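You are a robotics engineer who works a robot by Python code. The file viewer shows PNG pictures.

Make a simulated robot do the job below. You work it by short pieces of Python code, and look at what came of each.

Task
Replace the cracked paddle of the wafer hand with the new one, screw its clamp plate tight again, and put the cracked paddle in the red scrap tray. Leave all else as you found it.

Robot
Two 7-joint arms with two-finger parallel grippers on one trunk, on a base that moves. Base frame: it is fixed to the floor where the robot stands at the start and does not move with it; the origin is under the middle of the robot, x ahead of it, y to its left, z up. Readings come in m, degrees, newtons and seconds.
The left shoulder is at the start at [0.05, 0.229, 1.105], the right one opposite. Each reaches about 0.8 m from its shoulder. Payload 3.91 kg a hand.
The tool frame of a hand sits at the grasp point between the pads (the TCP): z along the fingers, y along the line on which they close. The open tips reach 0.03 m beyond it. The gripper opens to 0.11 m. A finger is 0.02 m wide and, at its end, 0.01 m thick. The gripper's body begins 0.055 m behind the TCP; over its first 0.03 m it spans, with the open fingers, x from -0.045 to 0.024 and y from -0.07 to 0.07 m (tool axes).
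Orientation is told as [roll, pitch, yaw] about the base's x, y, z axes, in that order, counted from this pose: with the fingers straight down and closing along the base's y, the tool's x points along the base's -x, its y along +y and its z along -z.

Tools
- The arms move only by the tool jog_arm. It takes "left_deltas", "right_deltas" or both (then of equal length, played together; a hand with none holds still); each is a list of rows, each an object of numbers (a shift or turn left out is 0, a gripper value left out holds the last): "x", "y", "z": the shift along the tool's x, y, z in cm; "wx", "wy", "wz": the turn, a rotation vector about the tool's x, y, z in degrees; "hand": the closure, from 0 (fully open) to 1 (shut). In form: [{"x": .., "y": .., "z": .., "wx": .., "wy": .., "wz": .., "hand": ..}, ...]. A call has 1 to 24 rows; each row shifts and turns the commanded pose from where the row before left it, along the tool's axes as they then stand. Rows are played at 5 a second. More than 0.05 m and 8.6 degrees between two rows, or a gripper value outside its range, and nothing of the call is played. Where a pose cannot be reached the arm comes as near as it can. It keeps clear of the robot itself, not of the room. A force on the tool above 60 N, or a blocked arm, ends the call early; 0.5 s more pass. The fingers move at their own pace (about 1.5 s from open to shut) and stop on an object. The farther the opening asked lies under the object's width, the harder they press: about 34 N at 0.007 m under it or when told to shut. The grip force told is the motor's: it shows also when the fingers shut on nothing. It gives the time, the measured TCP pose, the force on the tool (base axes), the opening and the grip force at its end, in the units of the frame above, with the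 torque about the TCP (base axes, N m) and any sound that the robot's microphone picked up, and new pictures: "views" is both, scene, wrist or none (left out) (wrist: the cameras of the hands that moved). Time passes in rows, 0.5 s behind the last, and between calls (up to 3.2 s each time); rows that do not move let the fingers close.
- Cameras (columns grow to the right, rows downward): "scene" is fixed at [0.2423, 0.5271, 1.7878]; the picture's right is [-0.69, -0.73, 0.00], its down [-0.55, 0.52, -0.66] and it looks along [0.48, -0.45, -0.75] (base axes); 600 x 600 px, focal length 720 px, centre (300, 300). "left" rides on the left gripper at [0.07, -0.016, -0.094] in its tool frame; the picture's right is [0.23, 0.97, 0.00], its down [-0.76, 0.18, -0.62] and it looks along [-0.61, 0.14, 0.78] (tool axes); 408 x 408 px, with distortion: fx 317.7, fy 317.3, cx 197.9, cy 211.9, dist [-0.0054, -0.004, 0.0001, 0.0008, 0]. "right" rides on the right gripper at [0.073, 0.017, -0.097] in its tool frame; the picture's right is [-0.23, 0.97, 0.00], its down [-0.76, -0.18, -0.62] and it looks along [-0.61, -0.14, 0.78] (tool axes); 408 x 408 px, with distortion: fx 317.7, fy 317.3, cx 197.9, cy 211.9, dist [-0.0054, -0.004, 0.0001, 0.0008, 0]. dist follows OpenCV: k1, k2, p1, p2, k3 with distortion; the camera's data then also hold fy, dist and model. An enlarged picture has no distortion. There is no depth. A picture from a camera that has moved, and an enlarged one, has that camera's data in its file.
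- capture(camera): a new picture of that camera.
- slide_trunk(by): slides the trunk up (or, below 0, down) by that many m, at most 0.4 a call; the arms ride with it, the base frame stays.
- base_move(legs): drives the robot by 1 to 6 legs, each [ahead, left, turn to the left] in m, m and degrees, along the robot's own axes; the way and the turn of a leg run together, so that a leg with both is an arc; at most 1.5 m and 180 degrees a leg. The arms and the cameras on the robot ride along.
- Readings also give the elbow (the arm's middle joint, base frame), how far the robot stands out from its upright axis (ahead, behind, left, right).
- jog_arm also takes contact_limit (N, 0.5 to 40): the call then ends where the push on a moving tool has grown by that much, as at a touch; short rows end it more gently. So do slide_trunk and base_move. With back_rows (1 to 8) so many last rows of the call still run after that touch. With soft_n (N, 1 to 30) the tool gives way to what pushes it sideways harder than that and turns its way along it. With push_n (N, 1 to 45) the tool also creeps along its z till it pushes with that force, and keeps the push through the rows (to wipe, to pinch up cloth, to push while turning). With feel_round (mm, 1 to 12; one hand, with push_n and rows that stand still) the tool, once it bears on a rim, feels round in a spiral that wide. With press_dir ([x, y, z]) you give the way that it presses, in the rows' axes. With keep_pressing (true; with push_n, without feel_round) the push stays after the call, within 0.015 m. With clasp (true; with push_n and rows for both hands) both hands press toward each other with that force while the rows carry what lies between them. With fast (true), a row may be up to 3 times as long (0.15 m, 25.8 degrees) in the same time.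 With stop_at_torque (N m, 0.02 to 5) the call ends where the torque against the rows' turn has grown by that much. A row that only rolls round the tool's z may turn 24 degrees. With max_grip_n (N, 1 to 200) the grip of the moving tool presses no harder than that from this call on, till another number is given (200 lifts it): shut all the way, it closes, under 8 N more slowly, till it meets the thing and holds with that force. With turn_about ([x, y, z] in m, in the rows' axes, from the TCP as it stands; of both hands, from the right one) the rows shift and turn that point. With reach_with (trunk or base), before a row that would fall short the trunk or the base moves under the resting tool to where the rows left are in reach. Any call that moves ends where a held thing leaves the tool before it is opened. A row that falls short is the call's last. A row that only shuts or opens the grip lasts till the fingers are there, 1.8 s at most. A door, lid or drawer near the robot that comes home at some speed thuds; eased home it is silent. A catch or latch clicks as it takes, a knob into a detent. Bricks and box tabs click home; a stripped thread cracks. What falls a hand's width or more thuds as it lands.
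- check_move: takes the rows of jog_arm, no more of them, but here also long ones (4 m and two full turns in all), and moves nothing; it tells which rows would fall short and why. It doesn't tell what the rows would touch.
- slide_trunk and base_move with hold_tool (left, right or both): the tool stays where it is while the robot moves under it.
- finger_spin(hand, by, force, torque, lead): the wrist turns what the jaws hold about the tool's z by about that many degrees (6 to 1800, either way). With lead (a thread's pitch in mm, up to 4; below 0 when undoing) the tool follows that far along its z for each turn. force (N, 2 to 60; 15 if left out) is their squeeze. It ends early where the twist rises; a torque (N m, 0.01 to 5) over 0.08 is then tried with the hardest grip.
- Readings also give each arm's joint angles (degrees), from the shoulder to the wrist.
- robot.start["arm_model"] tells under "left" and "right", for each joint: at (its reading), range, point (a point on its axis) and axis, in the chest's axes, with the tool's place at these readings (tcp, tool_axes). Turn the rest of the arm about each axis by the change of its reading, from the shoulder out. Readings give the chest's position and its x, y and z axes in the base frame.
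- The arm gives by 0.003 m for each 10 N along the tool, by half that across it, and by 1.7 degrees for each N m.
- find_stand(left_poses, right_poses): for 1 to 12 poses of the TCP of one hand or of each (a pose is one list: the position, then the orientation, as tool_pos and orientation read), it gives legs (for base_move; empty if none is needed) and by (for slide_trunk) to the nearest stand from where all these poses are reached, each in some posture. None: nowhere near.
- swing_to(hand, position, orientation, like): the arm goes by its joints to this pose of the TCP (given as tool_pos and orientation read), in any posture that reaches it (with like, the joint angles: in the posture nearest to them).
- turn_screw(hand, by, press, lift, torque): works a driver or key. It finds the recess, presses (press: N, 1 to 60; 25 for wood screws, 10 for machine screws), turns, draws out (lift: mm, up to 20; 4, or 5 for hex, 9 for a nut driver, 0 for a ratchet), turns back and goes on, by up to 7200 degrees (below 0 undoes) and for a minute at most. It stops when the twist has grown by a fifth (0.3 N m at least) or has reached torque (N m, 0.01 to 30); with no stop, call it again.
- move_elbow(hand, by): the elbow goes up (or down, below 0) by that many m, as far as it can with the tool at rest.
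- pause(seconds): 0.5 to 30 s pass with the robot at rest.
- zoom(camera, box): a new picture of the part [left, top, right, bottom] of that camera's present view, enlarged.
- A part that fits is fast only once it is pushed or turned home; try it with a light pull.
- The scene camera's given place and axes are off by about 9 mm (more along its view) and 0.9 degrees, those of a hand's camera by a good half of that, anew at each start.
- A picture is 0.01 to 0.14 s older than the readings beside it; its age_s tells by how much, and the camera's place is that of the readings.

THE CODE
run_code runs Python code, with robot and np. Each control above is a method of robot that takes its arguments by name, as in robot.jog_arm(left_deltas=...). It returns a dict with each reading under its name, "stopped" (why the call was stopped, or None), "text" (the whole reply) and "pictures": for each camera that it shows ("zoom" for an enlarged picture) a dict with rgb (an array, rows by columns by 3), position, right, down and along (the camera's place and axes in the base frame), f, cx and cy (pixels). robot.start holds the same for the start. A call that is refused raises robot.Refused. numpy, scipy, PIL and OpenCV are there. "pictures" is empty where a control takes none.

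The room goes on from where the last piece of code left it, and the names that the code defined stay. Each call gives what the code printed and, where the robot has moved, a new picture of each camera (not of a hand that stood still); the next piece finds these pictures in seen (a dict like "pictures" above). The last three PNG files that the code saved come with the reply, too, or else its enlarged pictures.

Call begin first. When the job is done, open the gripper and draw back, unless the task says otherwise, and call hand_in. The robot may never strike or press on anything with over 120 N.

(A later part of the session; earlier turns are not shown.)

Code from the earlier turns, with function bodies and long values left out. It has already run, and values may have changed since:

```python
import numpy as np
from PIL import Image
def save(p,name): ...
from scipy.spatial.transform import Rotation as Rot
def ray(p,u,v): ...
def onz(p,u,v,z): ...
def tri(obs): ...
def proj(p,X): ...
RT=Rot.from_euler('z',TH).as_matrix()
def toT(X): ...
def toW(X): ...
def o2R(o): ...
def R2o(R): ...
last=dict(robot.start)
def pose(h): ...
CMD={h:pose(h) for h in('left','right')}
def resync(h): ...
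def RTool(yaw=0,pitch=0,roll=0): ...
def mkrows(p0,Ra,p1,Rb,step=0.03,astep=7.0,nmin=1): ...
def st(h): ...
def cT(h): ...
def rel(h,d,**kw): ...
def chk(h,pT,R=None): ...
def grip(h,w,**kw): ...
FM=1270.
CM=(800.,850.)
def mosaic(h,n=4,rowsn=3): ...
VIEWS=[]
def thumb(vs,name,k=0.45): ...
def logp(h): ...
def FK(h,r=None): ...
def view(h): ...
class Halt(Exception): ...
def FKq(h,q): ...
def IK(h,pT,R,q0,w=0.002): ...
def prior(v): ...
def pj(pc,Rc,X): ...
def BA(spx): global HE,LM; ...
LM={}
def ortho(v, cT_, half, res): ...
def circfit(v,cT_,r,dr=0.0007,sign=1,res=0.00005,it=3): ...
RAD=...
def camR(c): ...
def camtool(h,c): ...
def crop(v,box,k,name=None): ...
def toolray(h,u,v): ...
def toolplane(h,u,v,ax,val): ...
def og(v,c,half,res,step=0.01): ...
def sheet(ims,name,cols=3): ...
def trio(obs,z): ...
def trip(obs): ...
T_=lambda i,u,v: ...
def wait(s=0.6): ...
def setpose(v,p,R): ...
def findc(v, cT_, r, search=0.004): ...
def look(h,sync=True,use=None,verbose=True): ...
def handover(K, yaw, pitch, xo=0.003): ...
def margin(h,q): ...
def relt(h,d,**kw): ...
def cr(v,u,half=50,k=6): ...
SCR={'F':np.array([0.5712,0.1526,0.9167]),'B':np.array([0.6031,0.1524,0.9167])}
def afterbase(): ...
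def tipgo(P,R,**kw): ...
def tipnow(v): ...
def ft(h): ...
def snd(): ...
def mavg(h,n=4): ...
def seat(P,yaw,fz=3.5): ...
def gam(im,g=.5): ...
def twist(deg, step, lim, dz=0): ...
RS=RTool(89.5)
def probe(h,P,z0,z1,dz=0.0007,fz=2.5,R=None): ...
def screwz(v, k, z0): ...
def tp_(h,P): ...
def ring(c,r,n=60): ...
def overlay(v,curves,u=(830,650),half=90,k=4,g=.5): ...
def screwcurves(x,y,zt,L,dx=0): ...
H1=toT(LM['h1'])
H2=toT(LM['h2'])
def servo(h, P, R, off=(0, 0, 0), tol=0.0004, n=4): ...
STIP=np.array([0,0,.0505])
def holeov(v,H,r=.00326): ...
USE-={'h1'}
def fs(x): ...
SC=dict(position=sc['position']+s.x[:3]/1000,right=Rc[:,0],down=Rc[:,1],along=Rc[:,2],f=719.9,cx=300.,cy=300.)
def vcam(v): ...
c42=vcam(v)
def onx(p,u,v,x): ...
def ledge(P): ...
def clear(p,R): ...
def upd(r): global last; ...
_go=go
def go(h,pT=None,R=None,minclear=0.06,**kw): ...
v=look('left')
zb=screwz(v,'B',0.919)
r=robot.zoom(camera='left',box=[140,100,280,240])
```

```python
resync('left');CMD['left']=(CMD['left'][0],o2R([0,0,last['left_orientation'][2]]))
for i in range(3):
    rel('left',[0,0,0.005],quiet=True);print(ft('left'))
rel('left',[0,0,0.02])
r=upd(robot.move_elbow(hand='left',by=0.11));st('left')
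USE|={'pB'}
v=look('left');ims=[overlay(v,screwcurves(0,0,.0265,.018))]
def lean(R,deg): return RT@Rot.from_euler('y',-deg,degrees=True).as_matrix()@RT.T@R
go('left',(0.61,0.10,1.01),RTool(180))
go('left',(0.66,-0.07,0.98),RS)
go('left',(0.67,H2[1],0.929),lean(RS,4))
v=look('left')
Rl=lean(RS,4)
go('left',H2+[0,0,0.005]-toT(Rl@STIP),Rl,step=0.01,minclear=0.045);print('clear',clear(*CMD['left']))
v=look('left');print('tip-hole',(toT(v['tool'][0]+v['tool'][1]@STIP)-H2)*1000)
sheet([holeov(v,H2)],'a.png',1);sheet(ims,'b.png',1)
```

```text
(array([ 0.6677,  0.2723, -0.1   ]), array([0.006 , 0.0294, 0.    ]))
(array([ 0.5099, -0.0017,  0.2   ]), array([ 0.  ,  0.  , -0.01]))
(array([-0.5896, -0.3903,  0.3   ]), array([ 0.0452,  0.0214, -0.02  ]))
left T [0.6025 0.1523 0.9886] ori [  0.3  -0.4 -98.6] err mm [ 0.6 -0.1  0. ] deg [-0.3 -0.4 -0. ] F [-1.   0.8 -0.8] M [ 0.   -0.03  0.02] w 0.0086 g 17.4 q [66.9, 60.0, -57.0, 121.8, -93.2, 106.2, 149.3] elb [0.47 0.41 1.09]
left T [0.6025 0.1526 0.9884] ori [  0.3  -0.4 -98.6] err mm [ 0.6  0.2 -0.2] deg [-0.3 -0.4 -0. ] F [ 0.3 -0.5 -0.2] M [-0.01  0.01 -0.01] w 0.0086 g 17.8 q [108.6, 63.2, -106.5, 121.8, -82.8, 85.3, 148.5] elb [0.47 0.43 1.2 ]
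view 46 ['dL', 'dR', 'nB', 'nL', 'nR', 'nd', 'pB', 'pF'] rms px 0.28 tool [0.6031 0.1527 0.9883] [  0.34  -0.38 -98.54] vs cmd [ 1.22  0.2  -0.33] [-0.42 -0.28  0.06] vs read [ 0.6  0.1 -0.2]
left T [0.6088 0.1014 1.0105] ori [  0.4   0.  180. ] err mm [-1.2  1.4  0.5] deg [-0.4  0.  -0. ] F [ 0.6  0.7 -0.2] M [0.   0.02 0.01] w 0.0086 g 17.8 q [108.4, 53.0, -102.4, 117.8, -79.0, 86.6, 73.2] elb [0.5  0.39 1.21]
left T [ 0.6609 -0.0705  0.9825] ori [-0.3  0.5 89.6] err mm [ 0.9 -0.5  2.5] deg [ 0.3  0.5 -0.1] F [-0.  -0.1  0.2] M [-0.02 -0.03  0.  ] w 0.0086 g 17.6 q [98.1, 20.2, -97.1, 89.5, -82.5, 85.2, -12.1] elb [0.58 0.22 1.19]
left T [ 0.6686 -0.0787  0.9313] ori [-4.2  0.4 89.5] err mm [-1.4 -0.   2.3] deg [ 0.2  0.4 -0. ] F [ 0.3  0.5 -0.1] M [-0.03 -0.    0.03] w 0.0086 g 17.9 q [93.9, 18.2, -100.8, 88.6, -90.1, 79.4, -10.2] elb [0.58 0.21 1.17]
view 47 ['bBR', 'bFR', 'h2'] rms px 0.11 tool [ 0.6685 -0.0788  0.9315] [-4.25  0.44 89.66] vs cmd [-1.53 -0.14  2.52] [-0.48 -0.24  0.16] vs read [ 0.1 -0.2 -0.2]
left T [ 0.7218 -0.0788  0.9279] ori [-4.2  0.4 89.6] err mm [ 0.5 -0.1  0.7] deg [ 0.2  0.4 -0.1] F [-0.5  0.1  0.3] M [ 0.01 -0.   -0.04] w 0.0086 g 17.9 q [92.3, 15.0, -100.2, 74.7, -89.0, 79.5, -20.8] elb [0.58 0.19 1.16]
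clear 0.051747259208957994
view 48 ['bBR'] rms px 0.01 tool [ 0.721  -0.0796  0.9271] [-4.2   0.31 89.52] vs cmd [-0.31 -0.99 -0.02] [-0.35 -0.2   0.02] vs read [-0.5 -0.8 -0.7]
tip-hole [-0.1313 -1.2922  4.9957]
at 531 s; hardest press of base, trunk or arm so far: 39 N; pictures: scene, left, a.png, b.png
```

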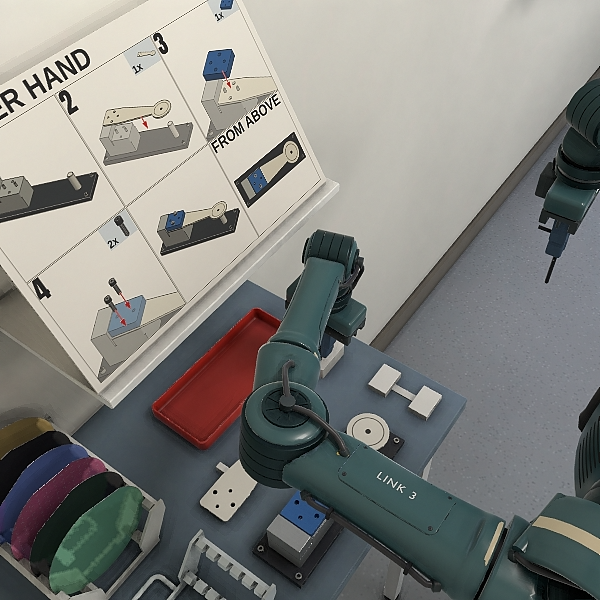

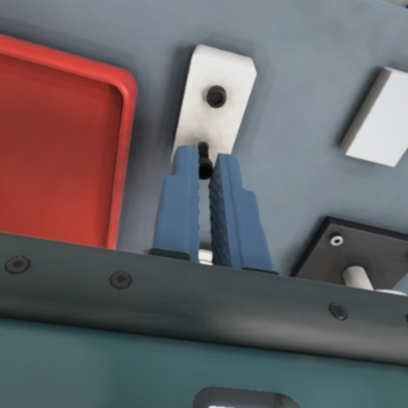

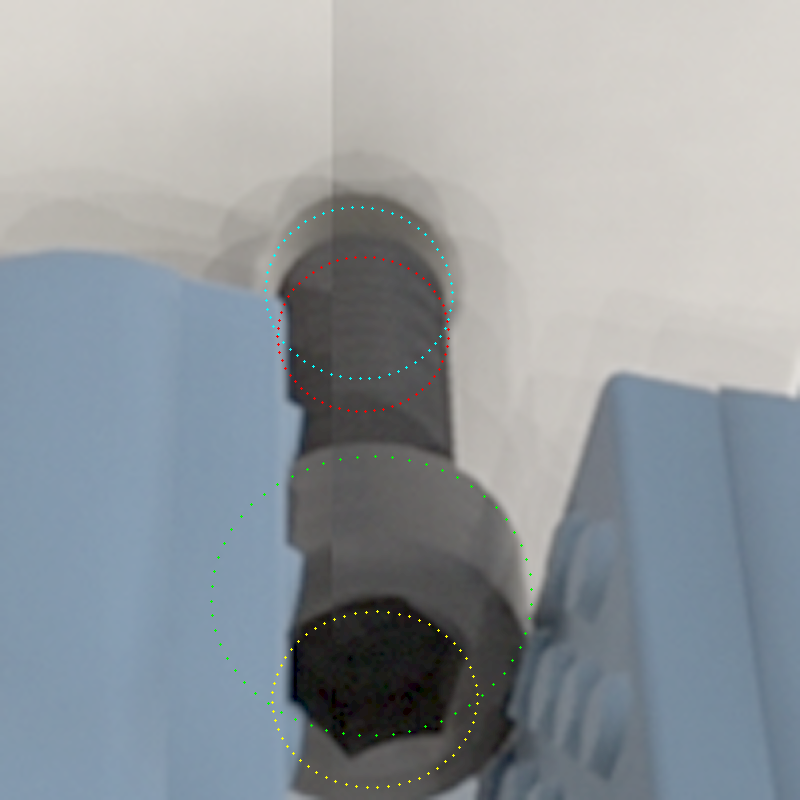

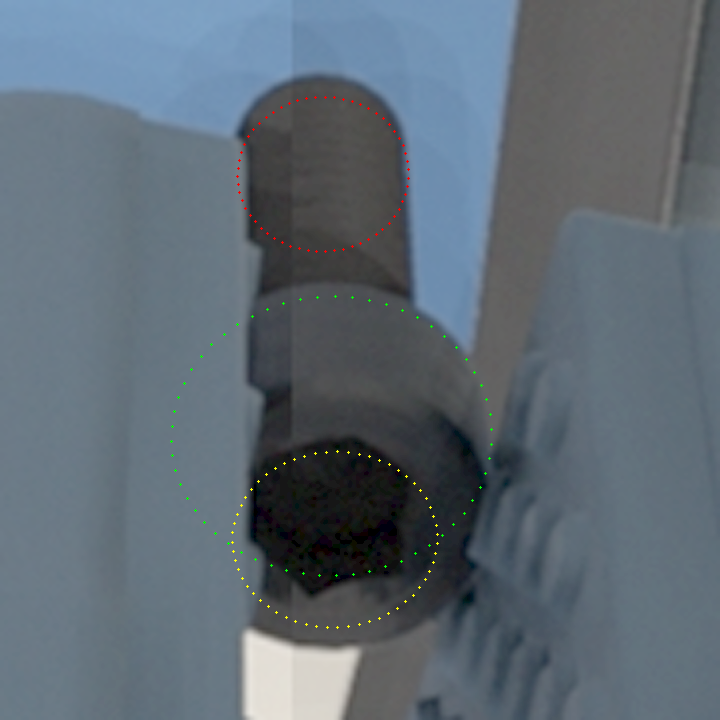

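```python
c,r_,q=circfit(VIEWS[41],H1+[0,0,.006],.0031,dr=.0005);print(c,r_,q)
c2,r2,q2=circfit(VIEWS[47],H1+[0,0,.006],.0031,dr=.0005);print(c2,r2,q2)
LM['s1']=toW(c);RAD['s1']=r_;USE|={'s1'}
STB=STIP+[0.0007,0,0]
CMD['left']=(v['tool'][0],CMD['left'][1])
Rl=lean(RS,2.5)
go('left',H2+[0,0,0.002]-toT(Rl@STB),Rl,step=0.01,minclear=0.045);print('clear',clear(*CMD['left']))
v=look('left');print('tip-hole',(toT(v['tool'][0]+v['tool'][1]@STB)-H2)*1000)
sheet([holeov(v,H2)],'a.png',1)
```

```text
[ 0.7247 -0.1085  0.8778] 0.0026561386766607306 9.579848321522962e-05
[ 0.7244 -0.1085  0.8778] 0.0027871268604807817 7.86086804328816e-05
left T [ 0.7234 -0.0767  0.9225] ori [-2.7  0.3 89.6] err mm [ 0.8  1.3 -1.7] deg [ 0.2  0.3 -0.1] F [ 0.1 -0.  -0.9] M [-0.03  0.04  0.  ] w 0.0086 g 17.6 q [91.7, 14.8, -99.9, 73.0, -87.9, 80.0, -22.5] elb [0.58 0.19 1.15]
clear 0.04812056903491781
view 49 ['bBR'] rms px 0.01 tool [ 0.7226 -0.0771  0.9239] [-2.69  0.39 89.6 ] vs cmd [-0.06  0.85 -0.37] [-0.42 -0.18  0.1 ] vs read [-1.  -0.4  1.5]
tip-hole [0.1056 0.4919 1.647 ]
at 532 s; hardest press of base, trunk or arm so far: 39 N; pictures: scene, a.png
```

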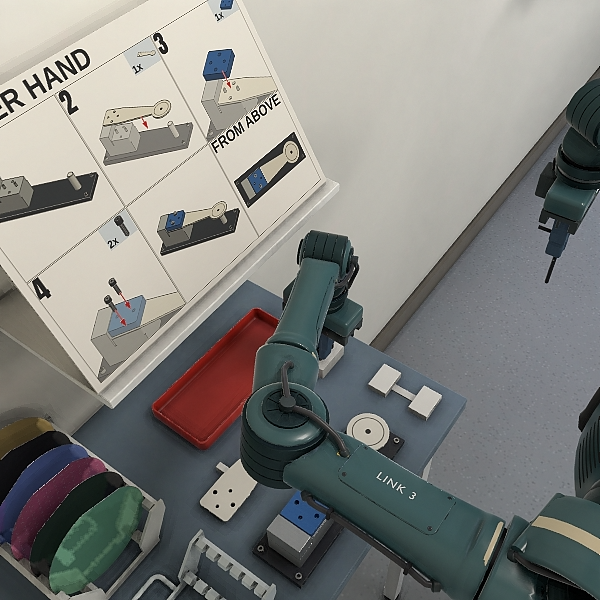

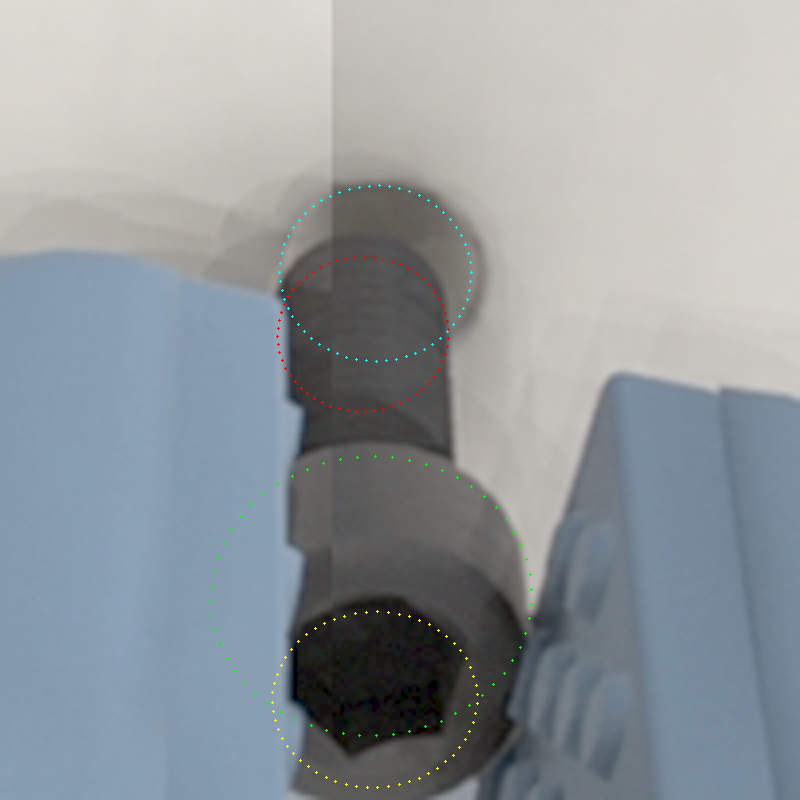

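```python
def hole_err(v,u,z,off):
    Hh=toT(onz(vcam(v),u[0],u[1],z));return toT(v['tool'][0]+v['tool'][1]@off)-Hh
e=hole_err(v,(730+388/4,520+268/4),H2[2],STB);print(e*1000)
rel('left',[-e[0],-e[1],0],minclear=0.045)
v=look('left',sync=False)
sheet([holeov(v,H2)],'a.png',1)
```

```text
[0.4643 0.8317 1.647 ]
left T [ 0.7223 -0.076   0.9251] ori [-2.7  0.4 89.6] err mm [0.2 2.7 0.9] deg [ 0.2  0.4 -0.1] F [-0.2  1.  -0.4] M [ 0.01 -0.    0.03] w 0.0086 g 18.0 q [91.7, 14.8, -99.9, 73.2, -87.9, 80.0, -22.3] elb [0.58 0.19 1.15]
view 50 ['bBR'] rms px 0.01 tool [ 0.7221 -0.078   0.9244] [-2.7   0.41 89.61] vs cmd [-0.03  0.82  0.15] [-0.43 -0.2   0.11] vs read [-0.2 -1.8 -0.7]
at 533 s; hardest press of base, trunk or arm so far: 39 N; pictures: scene, a.png
```

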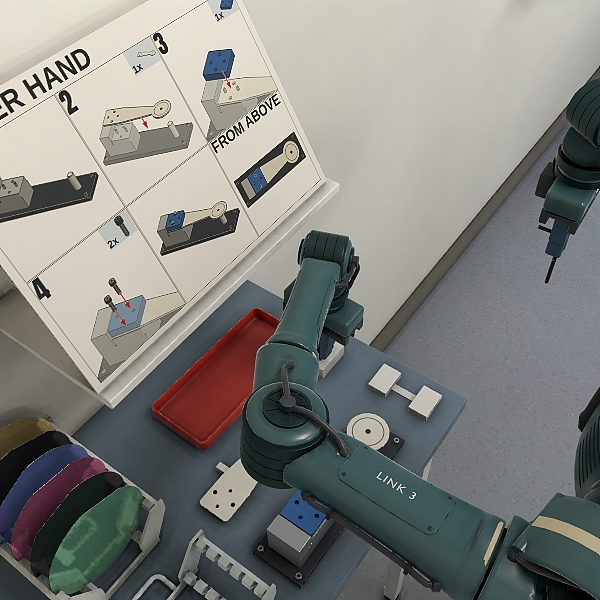

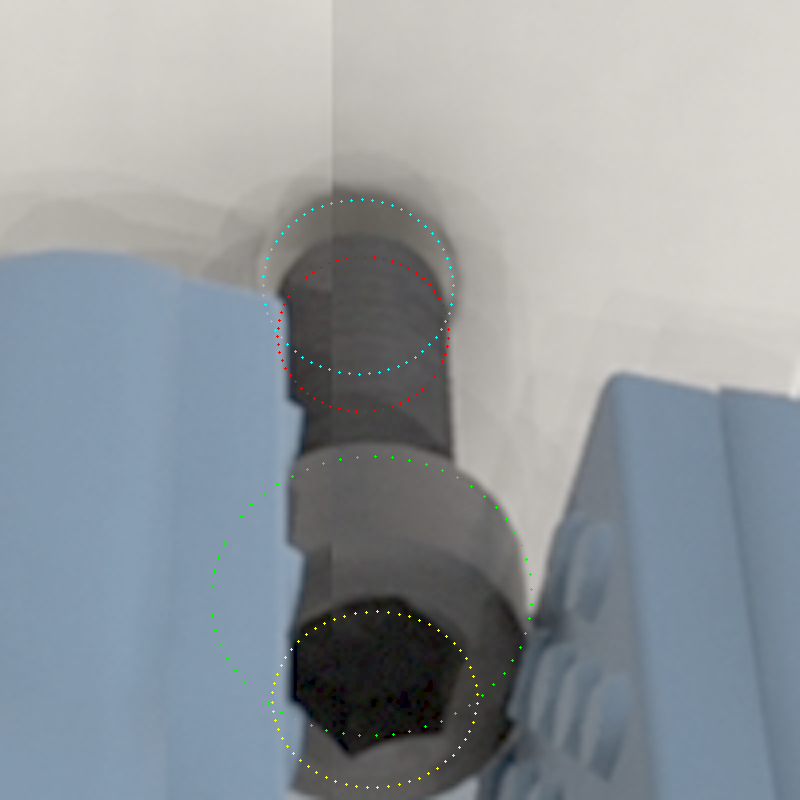

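```python
t0=toT(CMD['left'][0]+CMD['left'][1]@STB)+[0,-0.0002,0]
ok=True
for d in[0.002,0.003,0.004,0.005,0.007,0.009,0.012,0.015,0.018,0.0195]:
    R=lean(RS,2.5*max(0,1-d/0.014));go('left',t0-[0,0,d]-toT(R@STB),R,quiet=True,minclear=0.044,check=False);wait(.5);F,M=ft('left');print(d,F,round(clear(*CMD['left']),4))
    if F[2]>1.8 or np.linalg.norm(F[:2])>4: ok=d>0.017;break
if ok:
    grip('left',0.018)
    go('left',cT('left')+[0,0,0.012],lean(RS,2),minclear=0.045,step=0.006)
    rel('left',[-0.06,0,0.0]);rel('left',[0,0,0.03])
    v=look('left');Image.fromarray(gam(v['img'][100:800,100:900],.7)).save('a.png')
```

```text
0.002 [0.2304 0.2797 0.1   ] 0.0486
0.003 [0.0661 0.4254 0.26  ] 0.0487
0.004 [-0.3545 -0.4381 -0.31  ] 0.0488
0.005 [-0.239   0.0792  0.18  ] 0.0489
0.007 [ 0.3871 -0.3543 -0.32  ] 0.0493
0.009 [-0.5101 -0.0493 -0.71  ] 0.0499
0.012 [-0.1643  0.1457 -0.16  ] 0.0509
0.015 [-0.2058  0.0419  0.    ] 0.0526
0.018 [ 0.0354  0.0234 -0.1   ] 0.0551
0.0195 [0.1397 0.1349 0.01  ] 0.0565
left T [ 0.7253 -0.0777  0.9046] ori [-0.4  0.4 89.5] err mm [ 0.9  1.3 -0.2] deg [ 0.4  0.4 -0. ] F [0.2 0.3 0.5] M [0.   0.02 0.02] w 0.0188 g 0.0 q [89.3, 13.6, -100.1, 69.4, -87.1, 79.6, -24.9] elb [0.59 0.18 1.15]
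left T [ 0.7247 -0.0769  0.916 ] ori [-2.   0.5 89.6] err mm [ 0.3  2.  -0.8] deg [ 0.   0.5 -0.1] F [-0.5  0.8 -0.5] M [-0.01 -0.03  0.01] w 0.0188 g 0.2 q [90.7, 14.3, -100.0, 71.7, -88.0, 79.7, -23.3] elb [0.58 0.19 1.15]
left T [ 0.6655 -0.0786  0.9171] ori [-2.4  0.5 89.6] err mm [1.1 0.4 0.3] deg [ 0.4  0.5 -0.1] F [ 0.5 -0.7 -1.3] M [-0.01  0.   -0.02] w 0.0188 g 0.1 q [92.0, 18.2, -101.7, 87.7, -89.8, 78.1, -11.0] elb [0.58 0.21 1.17]
left T [ 0.6648 -0.0772  0.9473] ori [-2.1  0.6 89.4] err mm [0.4 1.8 0.5] deg [0.1 0.6 0.1] F [ 0.9 -1.1  0. ] M [-0.02  0.04  0.03] w 0.0188 g 0.1 q [94.6, 18.5, -99.7, 88.3, -87.2, 81.0, -11.3] elb [0.58 0.21 1.18]
view 51 ['bFR'] rms px 0.01 tool [ 0.6653 -0.0785  0.946 ] [-1.92  0.51 89.5 ] vs cmd [ 0.96  0.47 -0.75] [-0.53  0.08  0.  ] vs read [ 0.4 -1.4 -0.9]
at 546 s; hardest press of base, trunk or arm so far: 39 N; pictures: scene, left, a.png
```

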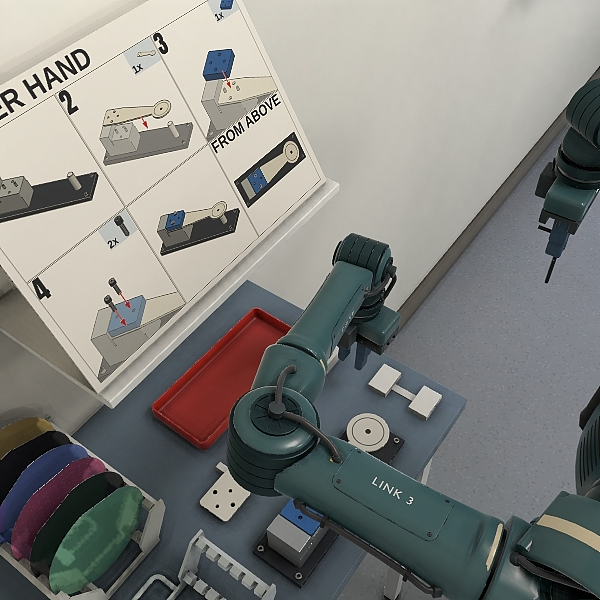

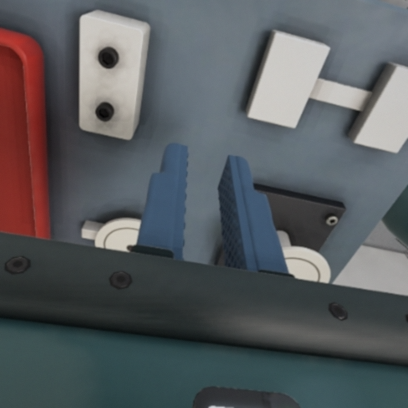

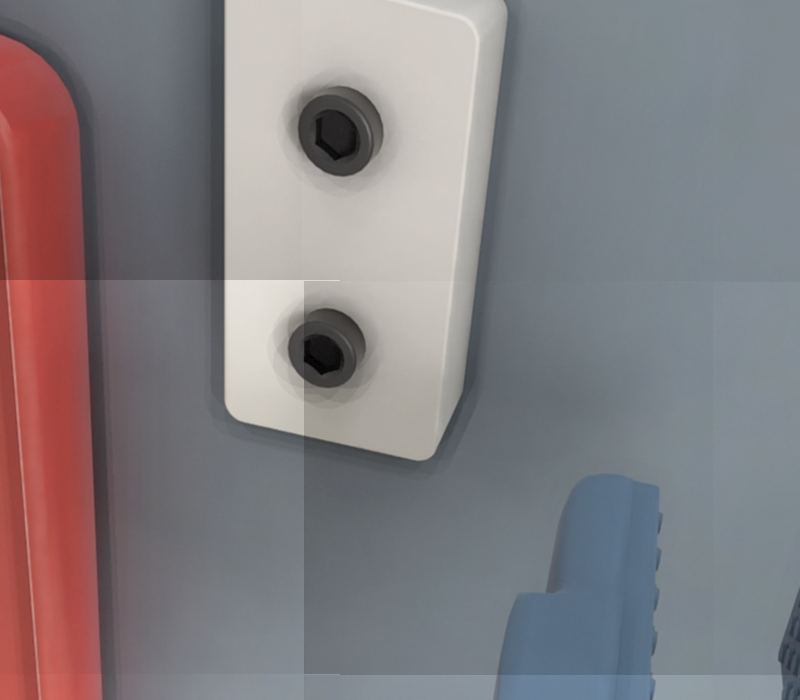

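```python
USE-={'h2','s1'}
PC=np.array([0.5871,0.15255,0.9107])
go('left',(0.64,-0.04,1.0),RS)
grip('left',0.064)
go('left',PC+[0,0,0.06],RS)
v=look('left')
v=servo('left',PC+[0,0,0.036],RS,tol=.0003)
go('left',(*PC[:2],0.9347),RS,step=0.004,contact_limit=4)
v=look('left');Image.fromarray(gam(v['img'][200:1000,350:1350],.8)).save('a.png')
```

```text
left T [ 0.6408 -0.0383  0.999 ] ori [-0.3  0.5 89.4] err mm [ 0.8  1.7 -1. ] deg [0.3 0.5 0.1] F [-0.5 -0.1  0.4] M [0. 0. 0.] w 0.0188 g 0.1 q [99.7, 26.7, -96.2, 98.3, -81.9, 86.3, -9.7] elb [0.57 0.26 1.2 ]
left T [ 0.6408 -0.0383  0.9991] ori [-0.2  0.4 89.4] err mm [ 0.8  1.7 -0.9] deg [0.2 0.4 0.1] F [-0.  -0.7 -0.2] M [ 0.   -0.04 -0.03] w 0.0639 g 0.0 q [99.7, 26.6, -96.2, 98.1, -81.8, 86.5, -9.8] elb [0.57 0.25 1.2 ]
left T [0.5888 0.1524 0.9665] ori [-0.2  0.5 89.4] err mm [ 1.7 -0.2 -4.2] deg [0.2 0.5 0.1] F [-0.4 -0.8 -1.2] M [-0.01 -0.03  0.  ] w 0.0639 g 0.1 q [97.9, 65.2, -99.5, 125.3, -88.6, 85.6, -20.9] elb [0.47 0.43 1.18]
view 52 ['dL', 'dR', 'nF', 'nL', 'nR', 'pB', 'pF'] rms px 0.22 tool [0.5885 0.1525 0.9679] [-0.22  0.44 89.61] vs cmd [ 1.45 -0.09 -2.76] [-0.44 -0.21  0.11] vs read [-0.2  0.1  1.4]
servo ['dL', 'dR', 'nF', 'nL', 'nR', 'pB', 'pF'] err mm [0.06 0.27 0.63] ori [-0.28  0.5  89.63]
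left T [0.5863 0.1536 0.9344] ori [-0.2  0.5 89.5] err mm [-0.8  1.  -0.3] deg [ 0.2  0.5 -0. ] F [-1.3  0.5  0.2] M [ 0.01 -0.    0.01] w 0.0639 g 0.0 q [94.1, 65.0, -100.8, 125.4, -92.7, 82.7, -20.2] elb [0.46 0.43 1.16]
view 54 ['dL', 'dR', 'nF', 'nL', 'pB', 'pF'] rms px 0.15 tool [0.5862 0.1522 0.9343] [-0.28  0.47 89.6 ] vs cmd [-0.9  -0.35 -0.38] [-0.47 -0.28  0.11] vs read [ 0.  -1.4 -0.1]
at 554 s; hardest press of base, trunk or arm so far: 39 N; pictures: scene, left, a.png
```

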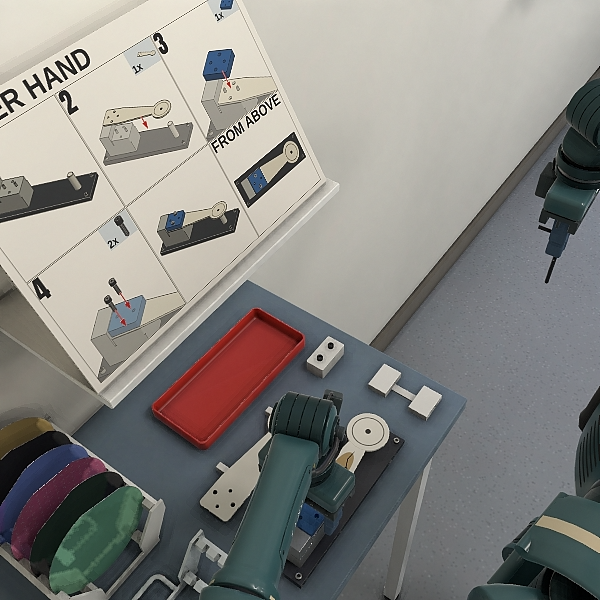

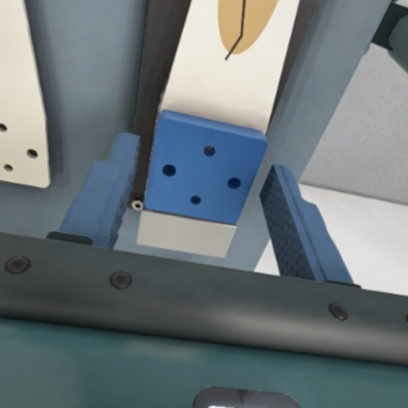

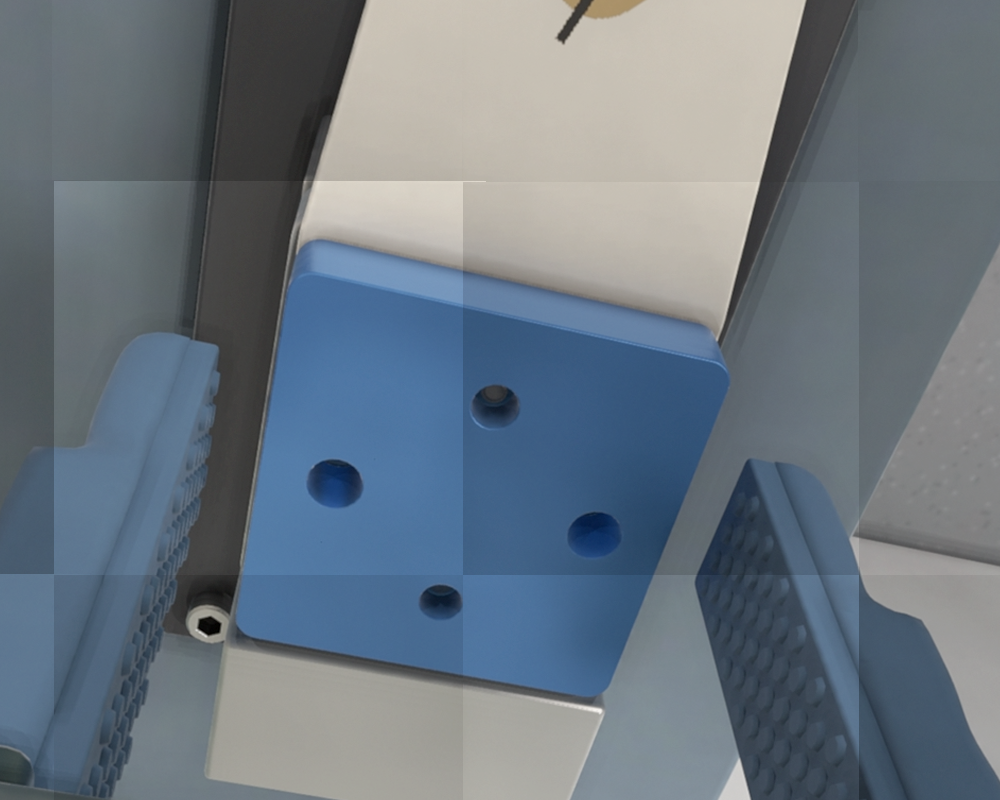

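```python
CMD['left']=(v['tool'][0],v['tool'][1])
go('left',(*PC[:2],0.9347),RS)
v=look('left');PLATE_TOOL=(v['tool'][0].copy(),v['tool'][1].copy())
grip('left',0.0,max_grip_n=25);wait();st('left');print(ft('left'))
def lifttest(h,steps,lim=6):
    for d in steps:
        rel(h,[0,0,d],quiet=True,check=False);wait(.5);F,M=ft(h);print(round(cT(h)[2],4),np.round(F,1),np.round(M,2),last[h+'_width'])
        if np.linalg.norm(F)>lim: raise Halt('force')
lifttest('left',[0.001,0.001,0.002,0.002,0.003,0.004])
rel('left',[0,0,0.02])
v=look('left',use=USE-{'dL','dR','pF','pB'});Image.fromarray(gam(v['img'][0:1000,350:1350],.8)).save('a.png')
```

```text
left T [0.5863 0.1536 0.9346] ori [ 0.1  0.1 89.5] err mm [-0.8  1.  -0.1] deg [-0.1  0.1  0. ] F [-0.2 -0.3  0.4] M [-0.01 -0.03  0.  ] w 0.0639 g 0.1 q [94.2, 64.6, -100.8, 125.0, -92.5, 83.2, -20.3] elb [0.47 0.42 1.16]
view 55 ['dL', 'dR', 'nF', 'pB', 'pF'] rms px 0.18 tool [0.5872 0.1525 0.9344] [ 0.02  0.07 89.61] vs cmd [ 0.11 -0.01 -0.33] [-0.07  0.02  0.11] vs read [ 1.  -1.  -0.3]
left T [0.5862 0.1534 0.9347] ori [ 0.1  0.1 89.4] err mm [-1.1  0.9  0.3] deg [-0.1  0.1  0.1] F [ 0.3  1.6 -0.7] M [ 0.   -0.03  0.03] w 0.05 g 20.4 q [94.2, 64.6, -100.9, 125.0, -92.5, 83.1, -20.3] elb [0.47 0.42 1.16]
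left T [0.5862 0.1534 0.9347] ori [ 0.1  0.1 89.4] err mm [-1.1  0.9  0.3] deg [-0.1  0.1  0.1] F [ 0.   0.1 -0.2] M [-0.02 -0.05  0.02] w 0.05 g 20.2 q [94.2, 64.6, -100.9, 125.0, -92.5, 83.1, -20.3] elb [0.47 0.42 1.16]
(array([ 0.0105,  0.202 , -0.22  ]), array([-0.0198, -0.047 ,  0.02  ]))
0.9354 [-0.1 -0.2  0.4] [ 0.01 -0.02 -0.02] 0.05
0.9364 [-0.2  0.3 -0.2] [ 0.02  0.03 -0.01] 0.05
0.9384 [ 0.4 -0.  -0.8] [-0.04  0.01  0.  ] 0.05
0.9404 [ 0.1  0.1 -0.8] [-0.01  0.01 -0.02] 0.05
0.9434 [-0.  -0.1 -0.6] [ 0.   -0.03  0.02] 0.05
0.9474 [ 0.   0.2 -0.7] [-0.01  0.    0.01] 0.05
left T [0.5862 0.1528 0.9677] ori [ 0.   0.1 89.4] err mm [-1.   0.2  0.3] deg [-0.   0.1  0.1] F [-0.5  1.1 -1.2] M [0.01 0.01 0.02] w 0.05 g 19.9 q [97.5, 65.1, -97.7, 125.3, -87.8, 87.4, -20.7] elb [0.46 0.43 1.17]
view 56 ['nF', 'nL', 'nR'] rms px 0.23 tool [0.5873 0.1529 0.9683] [ 0.03  0.11 89.49] vs cmd [0.1  0.4  0.89] [-0.11  0.03 -0.01] vs read [1.2 0.3 1.1]
at 564 s; hardest press of base, trunk or arm so far: 39 N; pictures: scene, left, a.png
```

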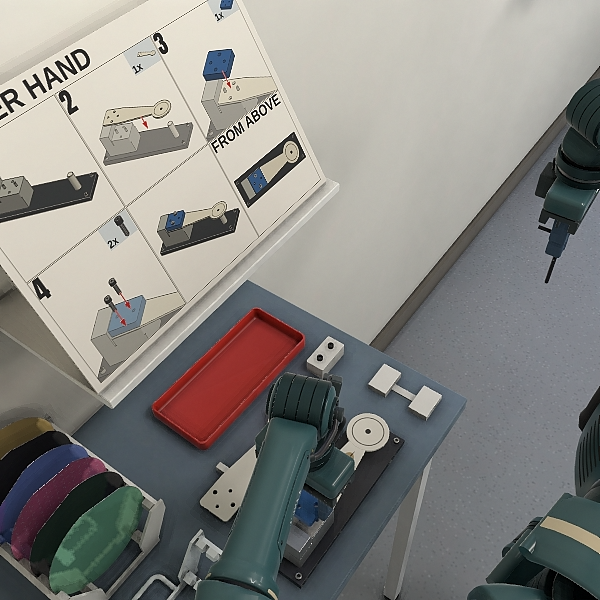

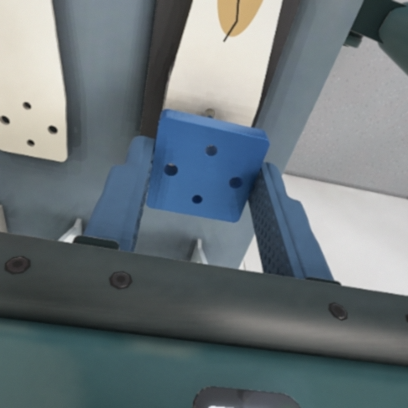

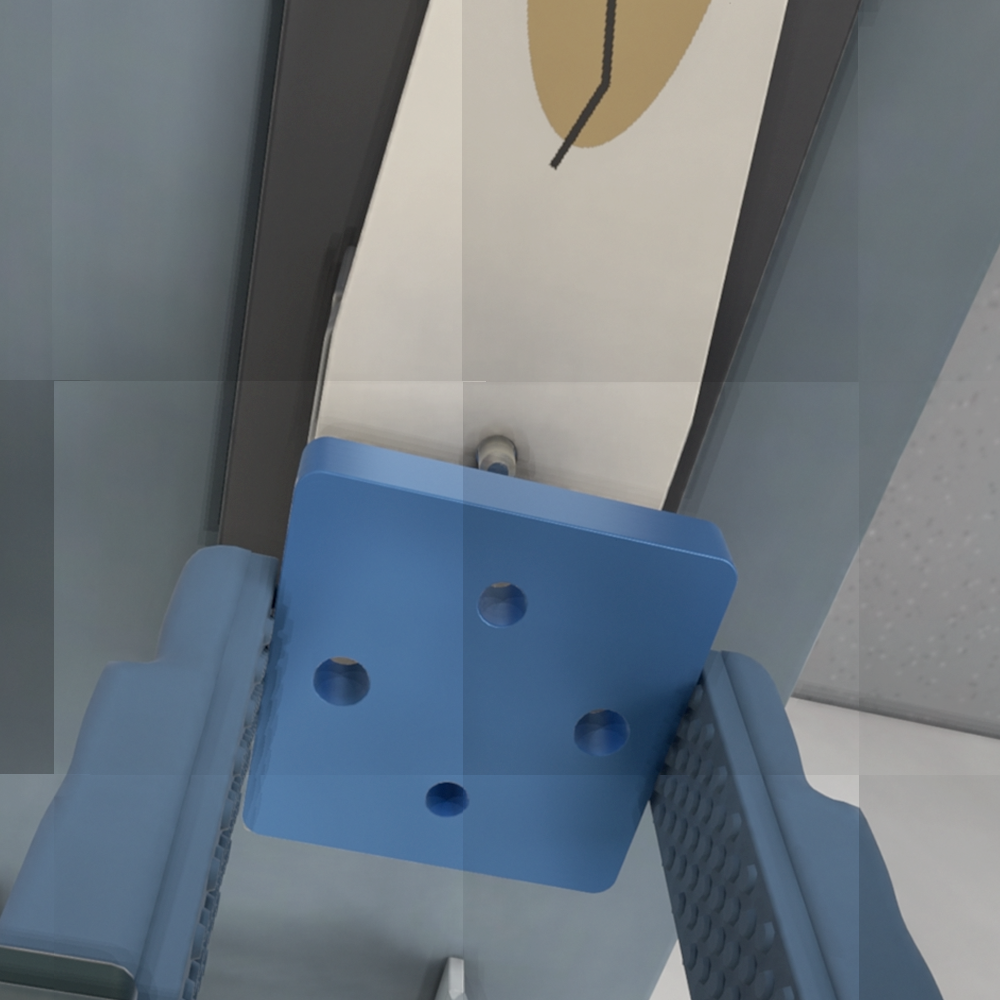

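```python
USE-={'dL','dR','pF','pB'}
PP=np.array([0.674,-0.029])
go('left',(0.62,0.08,0.975),RS)
go('left',(*PP,0.95),RS)
go('left',(*PP,0.892),RS,step=0.015)
v=look('left');Image.fromarray(gam(v['img'][0:1100,250:1650],.8)).save('a.png')
o=probe('left',PP,0.885,0.877,dz=0.001,fz=1.5)
```

```text
left T [0.6191 0.0791 0.9726] ori [ 0.1 -0.  89.5] err mm [-0.9 -0.9 -2.4] deg [-0.1 -0.  -0. ] F [-0.6  0.4 -0.3] M [-0.01 -0.02 -0.02] w 0.05 g 20.5 q [96.4, 48.8, -96.7, 114.7, -86.8, 86.6, -15.1] elb [0.53 0.36 1.18]
left T [ 0.6735 -0.0287  0.9488] ori [ 0.1  0.1 89.4] err mm [-0.5  0.3 -1.2] deg [-0.1  0.1  0.1] F [-0.4 -0.4 -0.5] M [ 0.01 -0.03  0.  ] w 0.05 g 19.8 q [92.1, 26.4, -96.2, 91.4, -88.2, 84.7, -15.8] elb [0.58 0.25 1.17]
left T [ 0.673  -0.0295  0.8916] ori [ 0.1  0.1 89.4] err mm [-1.  -0.5 -0.4] deg [-0.1  0.1  0.1] F [-0.3 -0.  -0.2] M [ 0.    0.   -0.01] w 0.05 g 20.0 q [86.5, 25.7, -99.0, 89.8, -93.1, 79.4, -16.0] elb [0.57 0.25 1.13]
view 57 ['bBR'] rms px 0.00 tool [ 0.6735 -0.0296  0.8915] [ 0.1  0.1 89.4] vs cmd [-0.46 -0.58 -0.53] [-0.1  0.1 -0.1] vs read [ 0.6 -0.   0.1]
0.885 [ 0.0201  0.149  -0.27  ] [0.   0.02 0.01]
0.884 [ 0.4622 -0.1859 -0.55  ] [ 0.01 -0.01 -0.01]
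0.883 [ 0.2667  0.007  -0.96  ] [-0.   -0.01 -0.02]
0.882 [-0.3661  0.2071 -0.28  ] [ 0.01 -0.02  0.01]
0.881 [-0.0958  0.0807  2.47  ] [0.01 0.01 0.  ]
at 573 s; hardest press of base, trunk or arm so far: 39 N; pictures: scene, left, a.png
```

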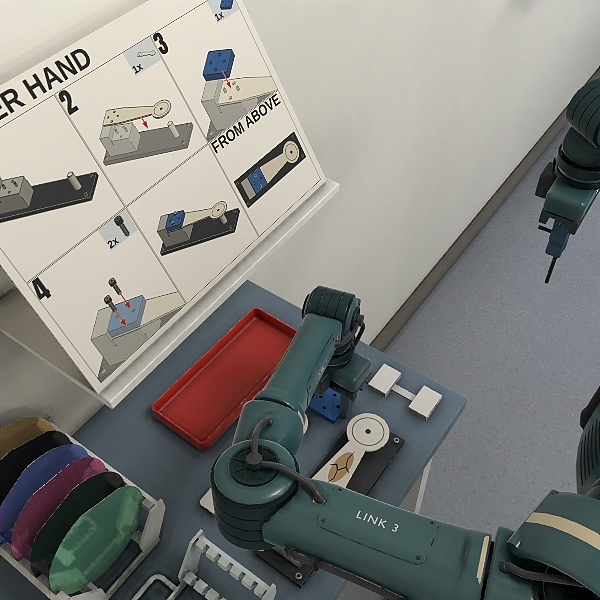

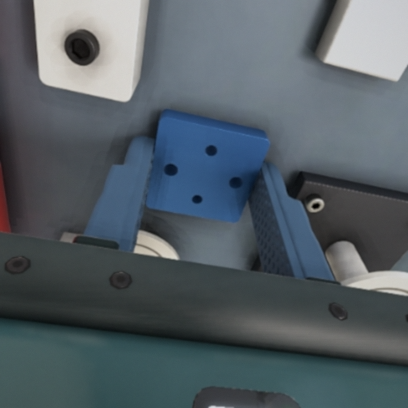

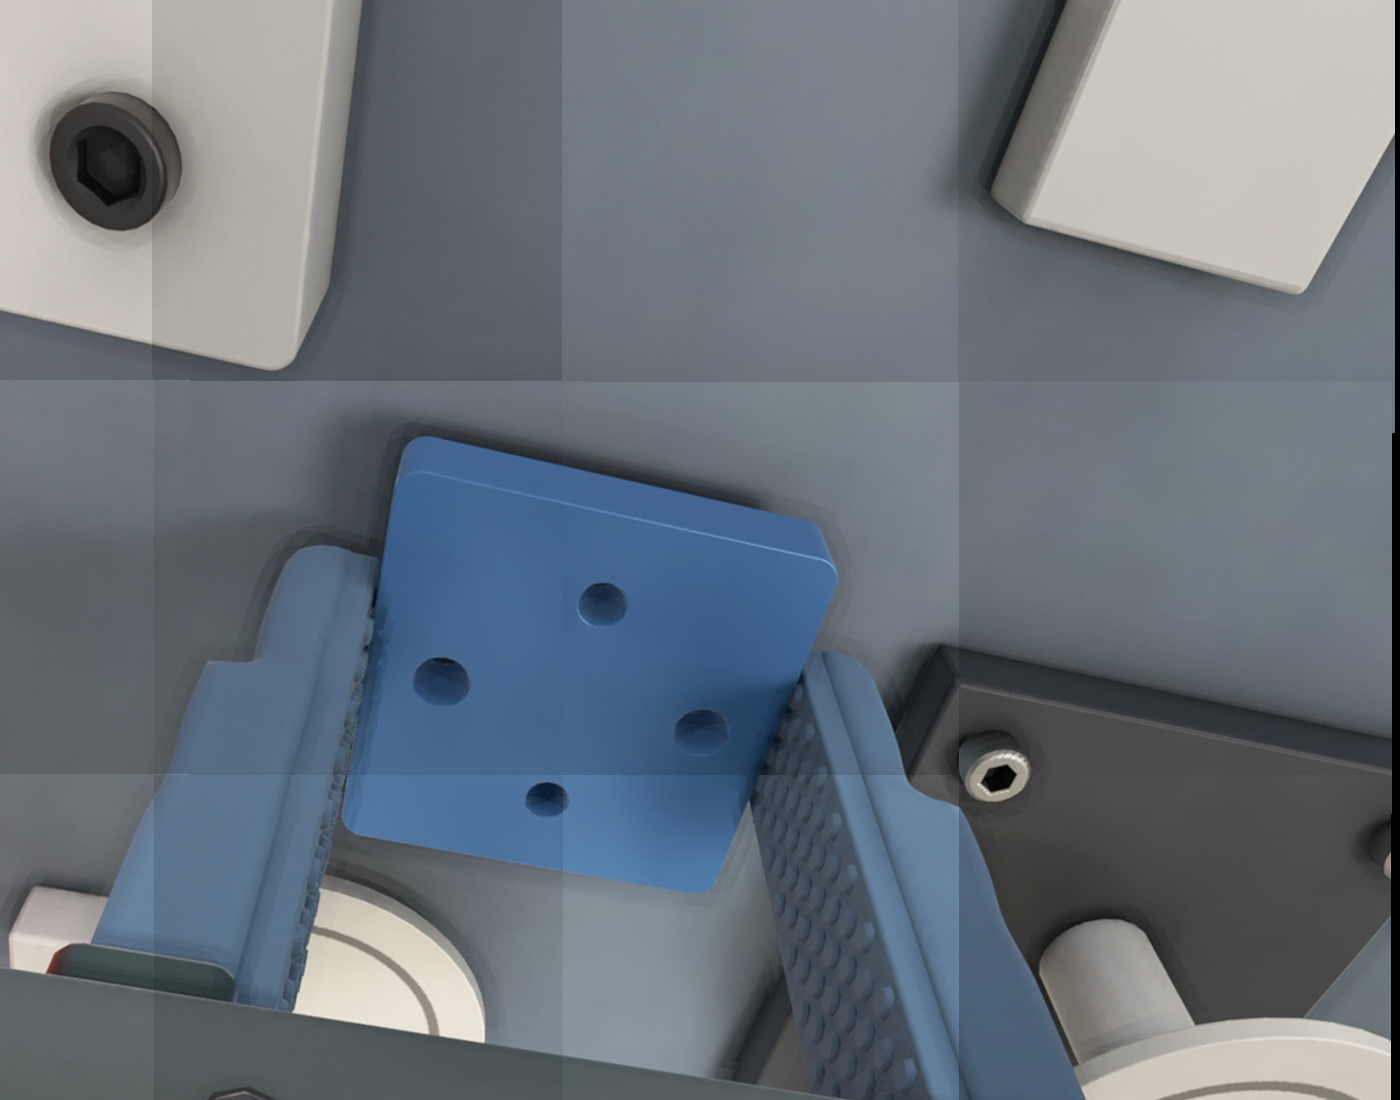

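```python
rel('left',[0,0,0.0004],quiet=True)
PARK=cT('left').copy()
grip('left',0.064)
rel('left',[0,0,0.02],step=0.01);go('left',(0.66,-0.02,0.96),RS)
va=look('left')
go('left',(0.59,0.11,1.0),RS);vb=look('left')
go('left',(0.615,0.14,0.99),RTool(0,-20));vc=look('left')
Image.fromarray(vb['img'][0:1100,100:1500]).save('a.png');Image.fromarray(vc['img'][0:800,300:1400]).save('b.png')
```

```text
left T [ 0.6735 -0.0301  0.8801] ori [ 0.1  0.1 89.4] err mm [-0.5 -1.1 -1.3] deg [-0.1  0.1  0.1] F [0.7 0.4 0.3] M [-0.02  0.02  0.  ] w 0.0637 g 0.2 q [85.4, 25.4, -99.6, 89.2, -93.9, 78.4, -16.1] elb [0.57 0.25 1.13]
left T [ 0.6729 -0.0286  0.9005] ori [ 0.   0.1 89.5] err mm [-1.1  0.4 -0.9] deg [-0.   0.1 -0. ] F [-0.1  0.6  0.4] M [ 0.    0.   -0.03] w 0.0637 g 0.2 q [88.5, 25.7, -99.8, 90.2, -91.4, 79.5, -15.8] elb [0.57 0.25 1.14]
left T [ 0.6595 -0.02    0.9584] ori [ 0.1  0.1 89.5] err mm [-0.5  0.  -1.6] deg [-0.1  0.1  0. ] F [-0.1  1.1  0. ] M [-0.01  0.01 -0.01] w 0.0637 g 0.1 q [93.9, 29.0, -96.4, 96.2, -87.0, 85.1, -13.7] elb [0.57 0.27 1.18]
view 58 ['bBR', 'bFR', 'od'] rms px 0.13 tool [ 0.6592 -0.02    0.9585] [-0.07  0.07 89.54] vs cmd [-0.8  -0.02 -1.52] [-0.07 -0.07  0.04] vs read [-0.1  0.   0.4]
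left T [0.5901 0.1101 1.0004] ori [ 0.   0.2 89.4] err mm [0.1 0.1 0.4] deg [-0.   0.2  0.1] F [ 0.2 -0.5 -0.2] M [0.01 0.05 0.01] w 0.0637 g 0.0 q [100.0, 56.7, -94.8, 122.8, -83.4, 89.8, -14.8] elb [0.5  0.4  1.19]
view 59 ['nB', 'nF', 'nL', 'nR'] rms px 0.20 tool [0.5905 0.1105 1.001 ] [ 0.05  0.09 89.52] vs cmd [0.51 0.52 0.96] [-0.09  0.05  0.02] vs read [0.3 0.7 0.6]
left T [0.6148 0.1406 0.9908] ori [  0.2 -19.7  -0.4] err mm [-0.2  0.6  0.8] deg [-0.1  0.3  0.4] F [1.  0.2 0.2] M [ 0.02  0.01 -0.02] w 0.0637 g 0.0 q [99.1, 64.9, -97.9, 132.5, -106.2, 83.7, -101.7] elb [0.46 0.43 1.18]
view 60 ['nB', 'nF', 'nL', 'nR', 'nd'] rms px 0.13 tool [0.6154 0.1393 0.9898] [  0.18 -19.53  -0.13] vs cmd [ 0.36 -0.66 -0.21] [ 0.17  0.47 -0.07] vs read [ 0.7 -0.8 -0.9]
at 583 s; hardest press of base, trunk or arm so far: 39 N; pictures: scene, left, a.png, b.png
```

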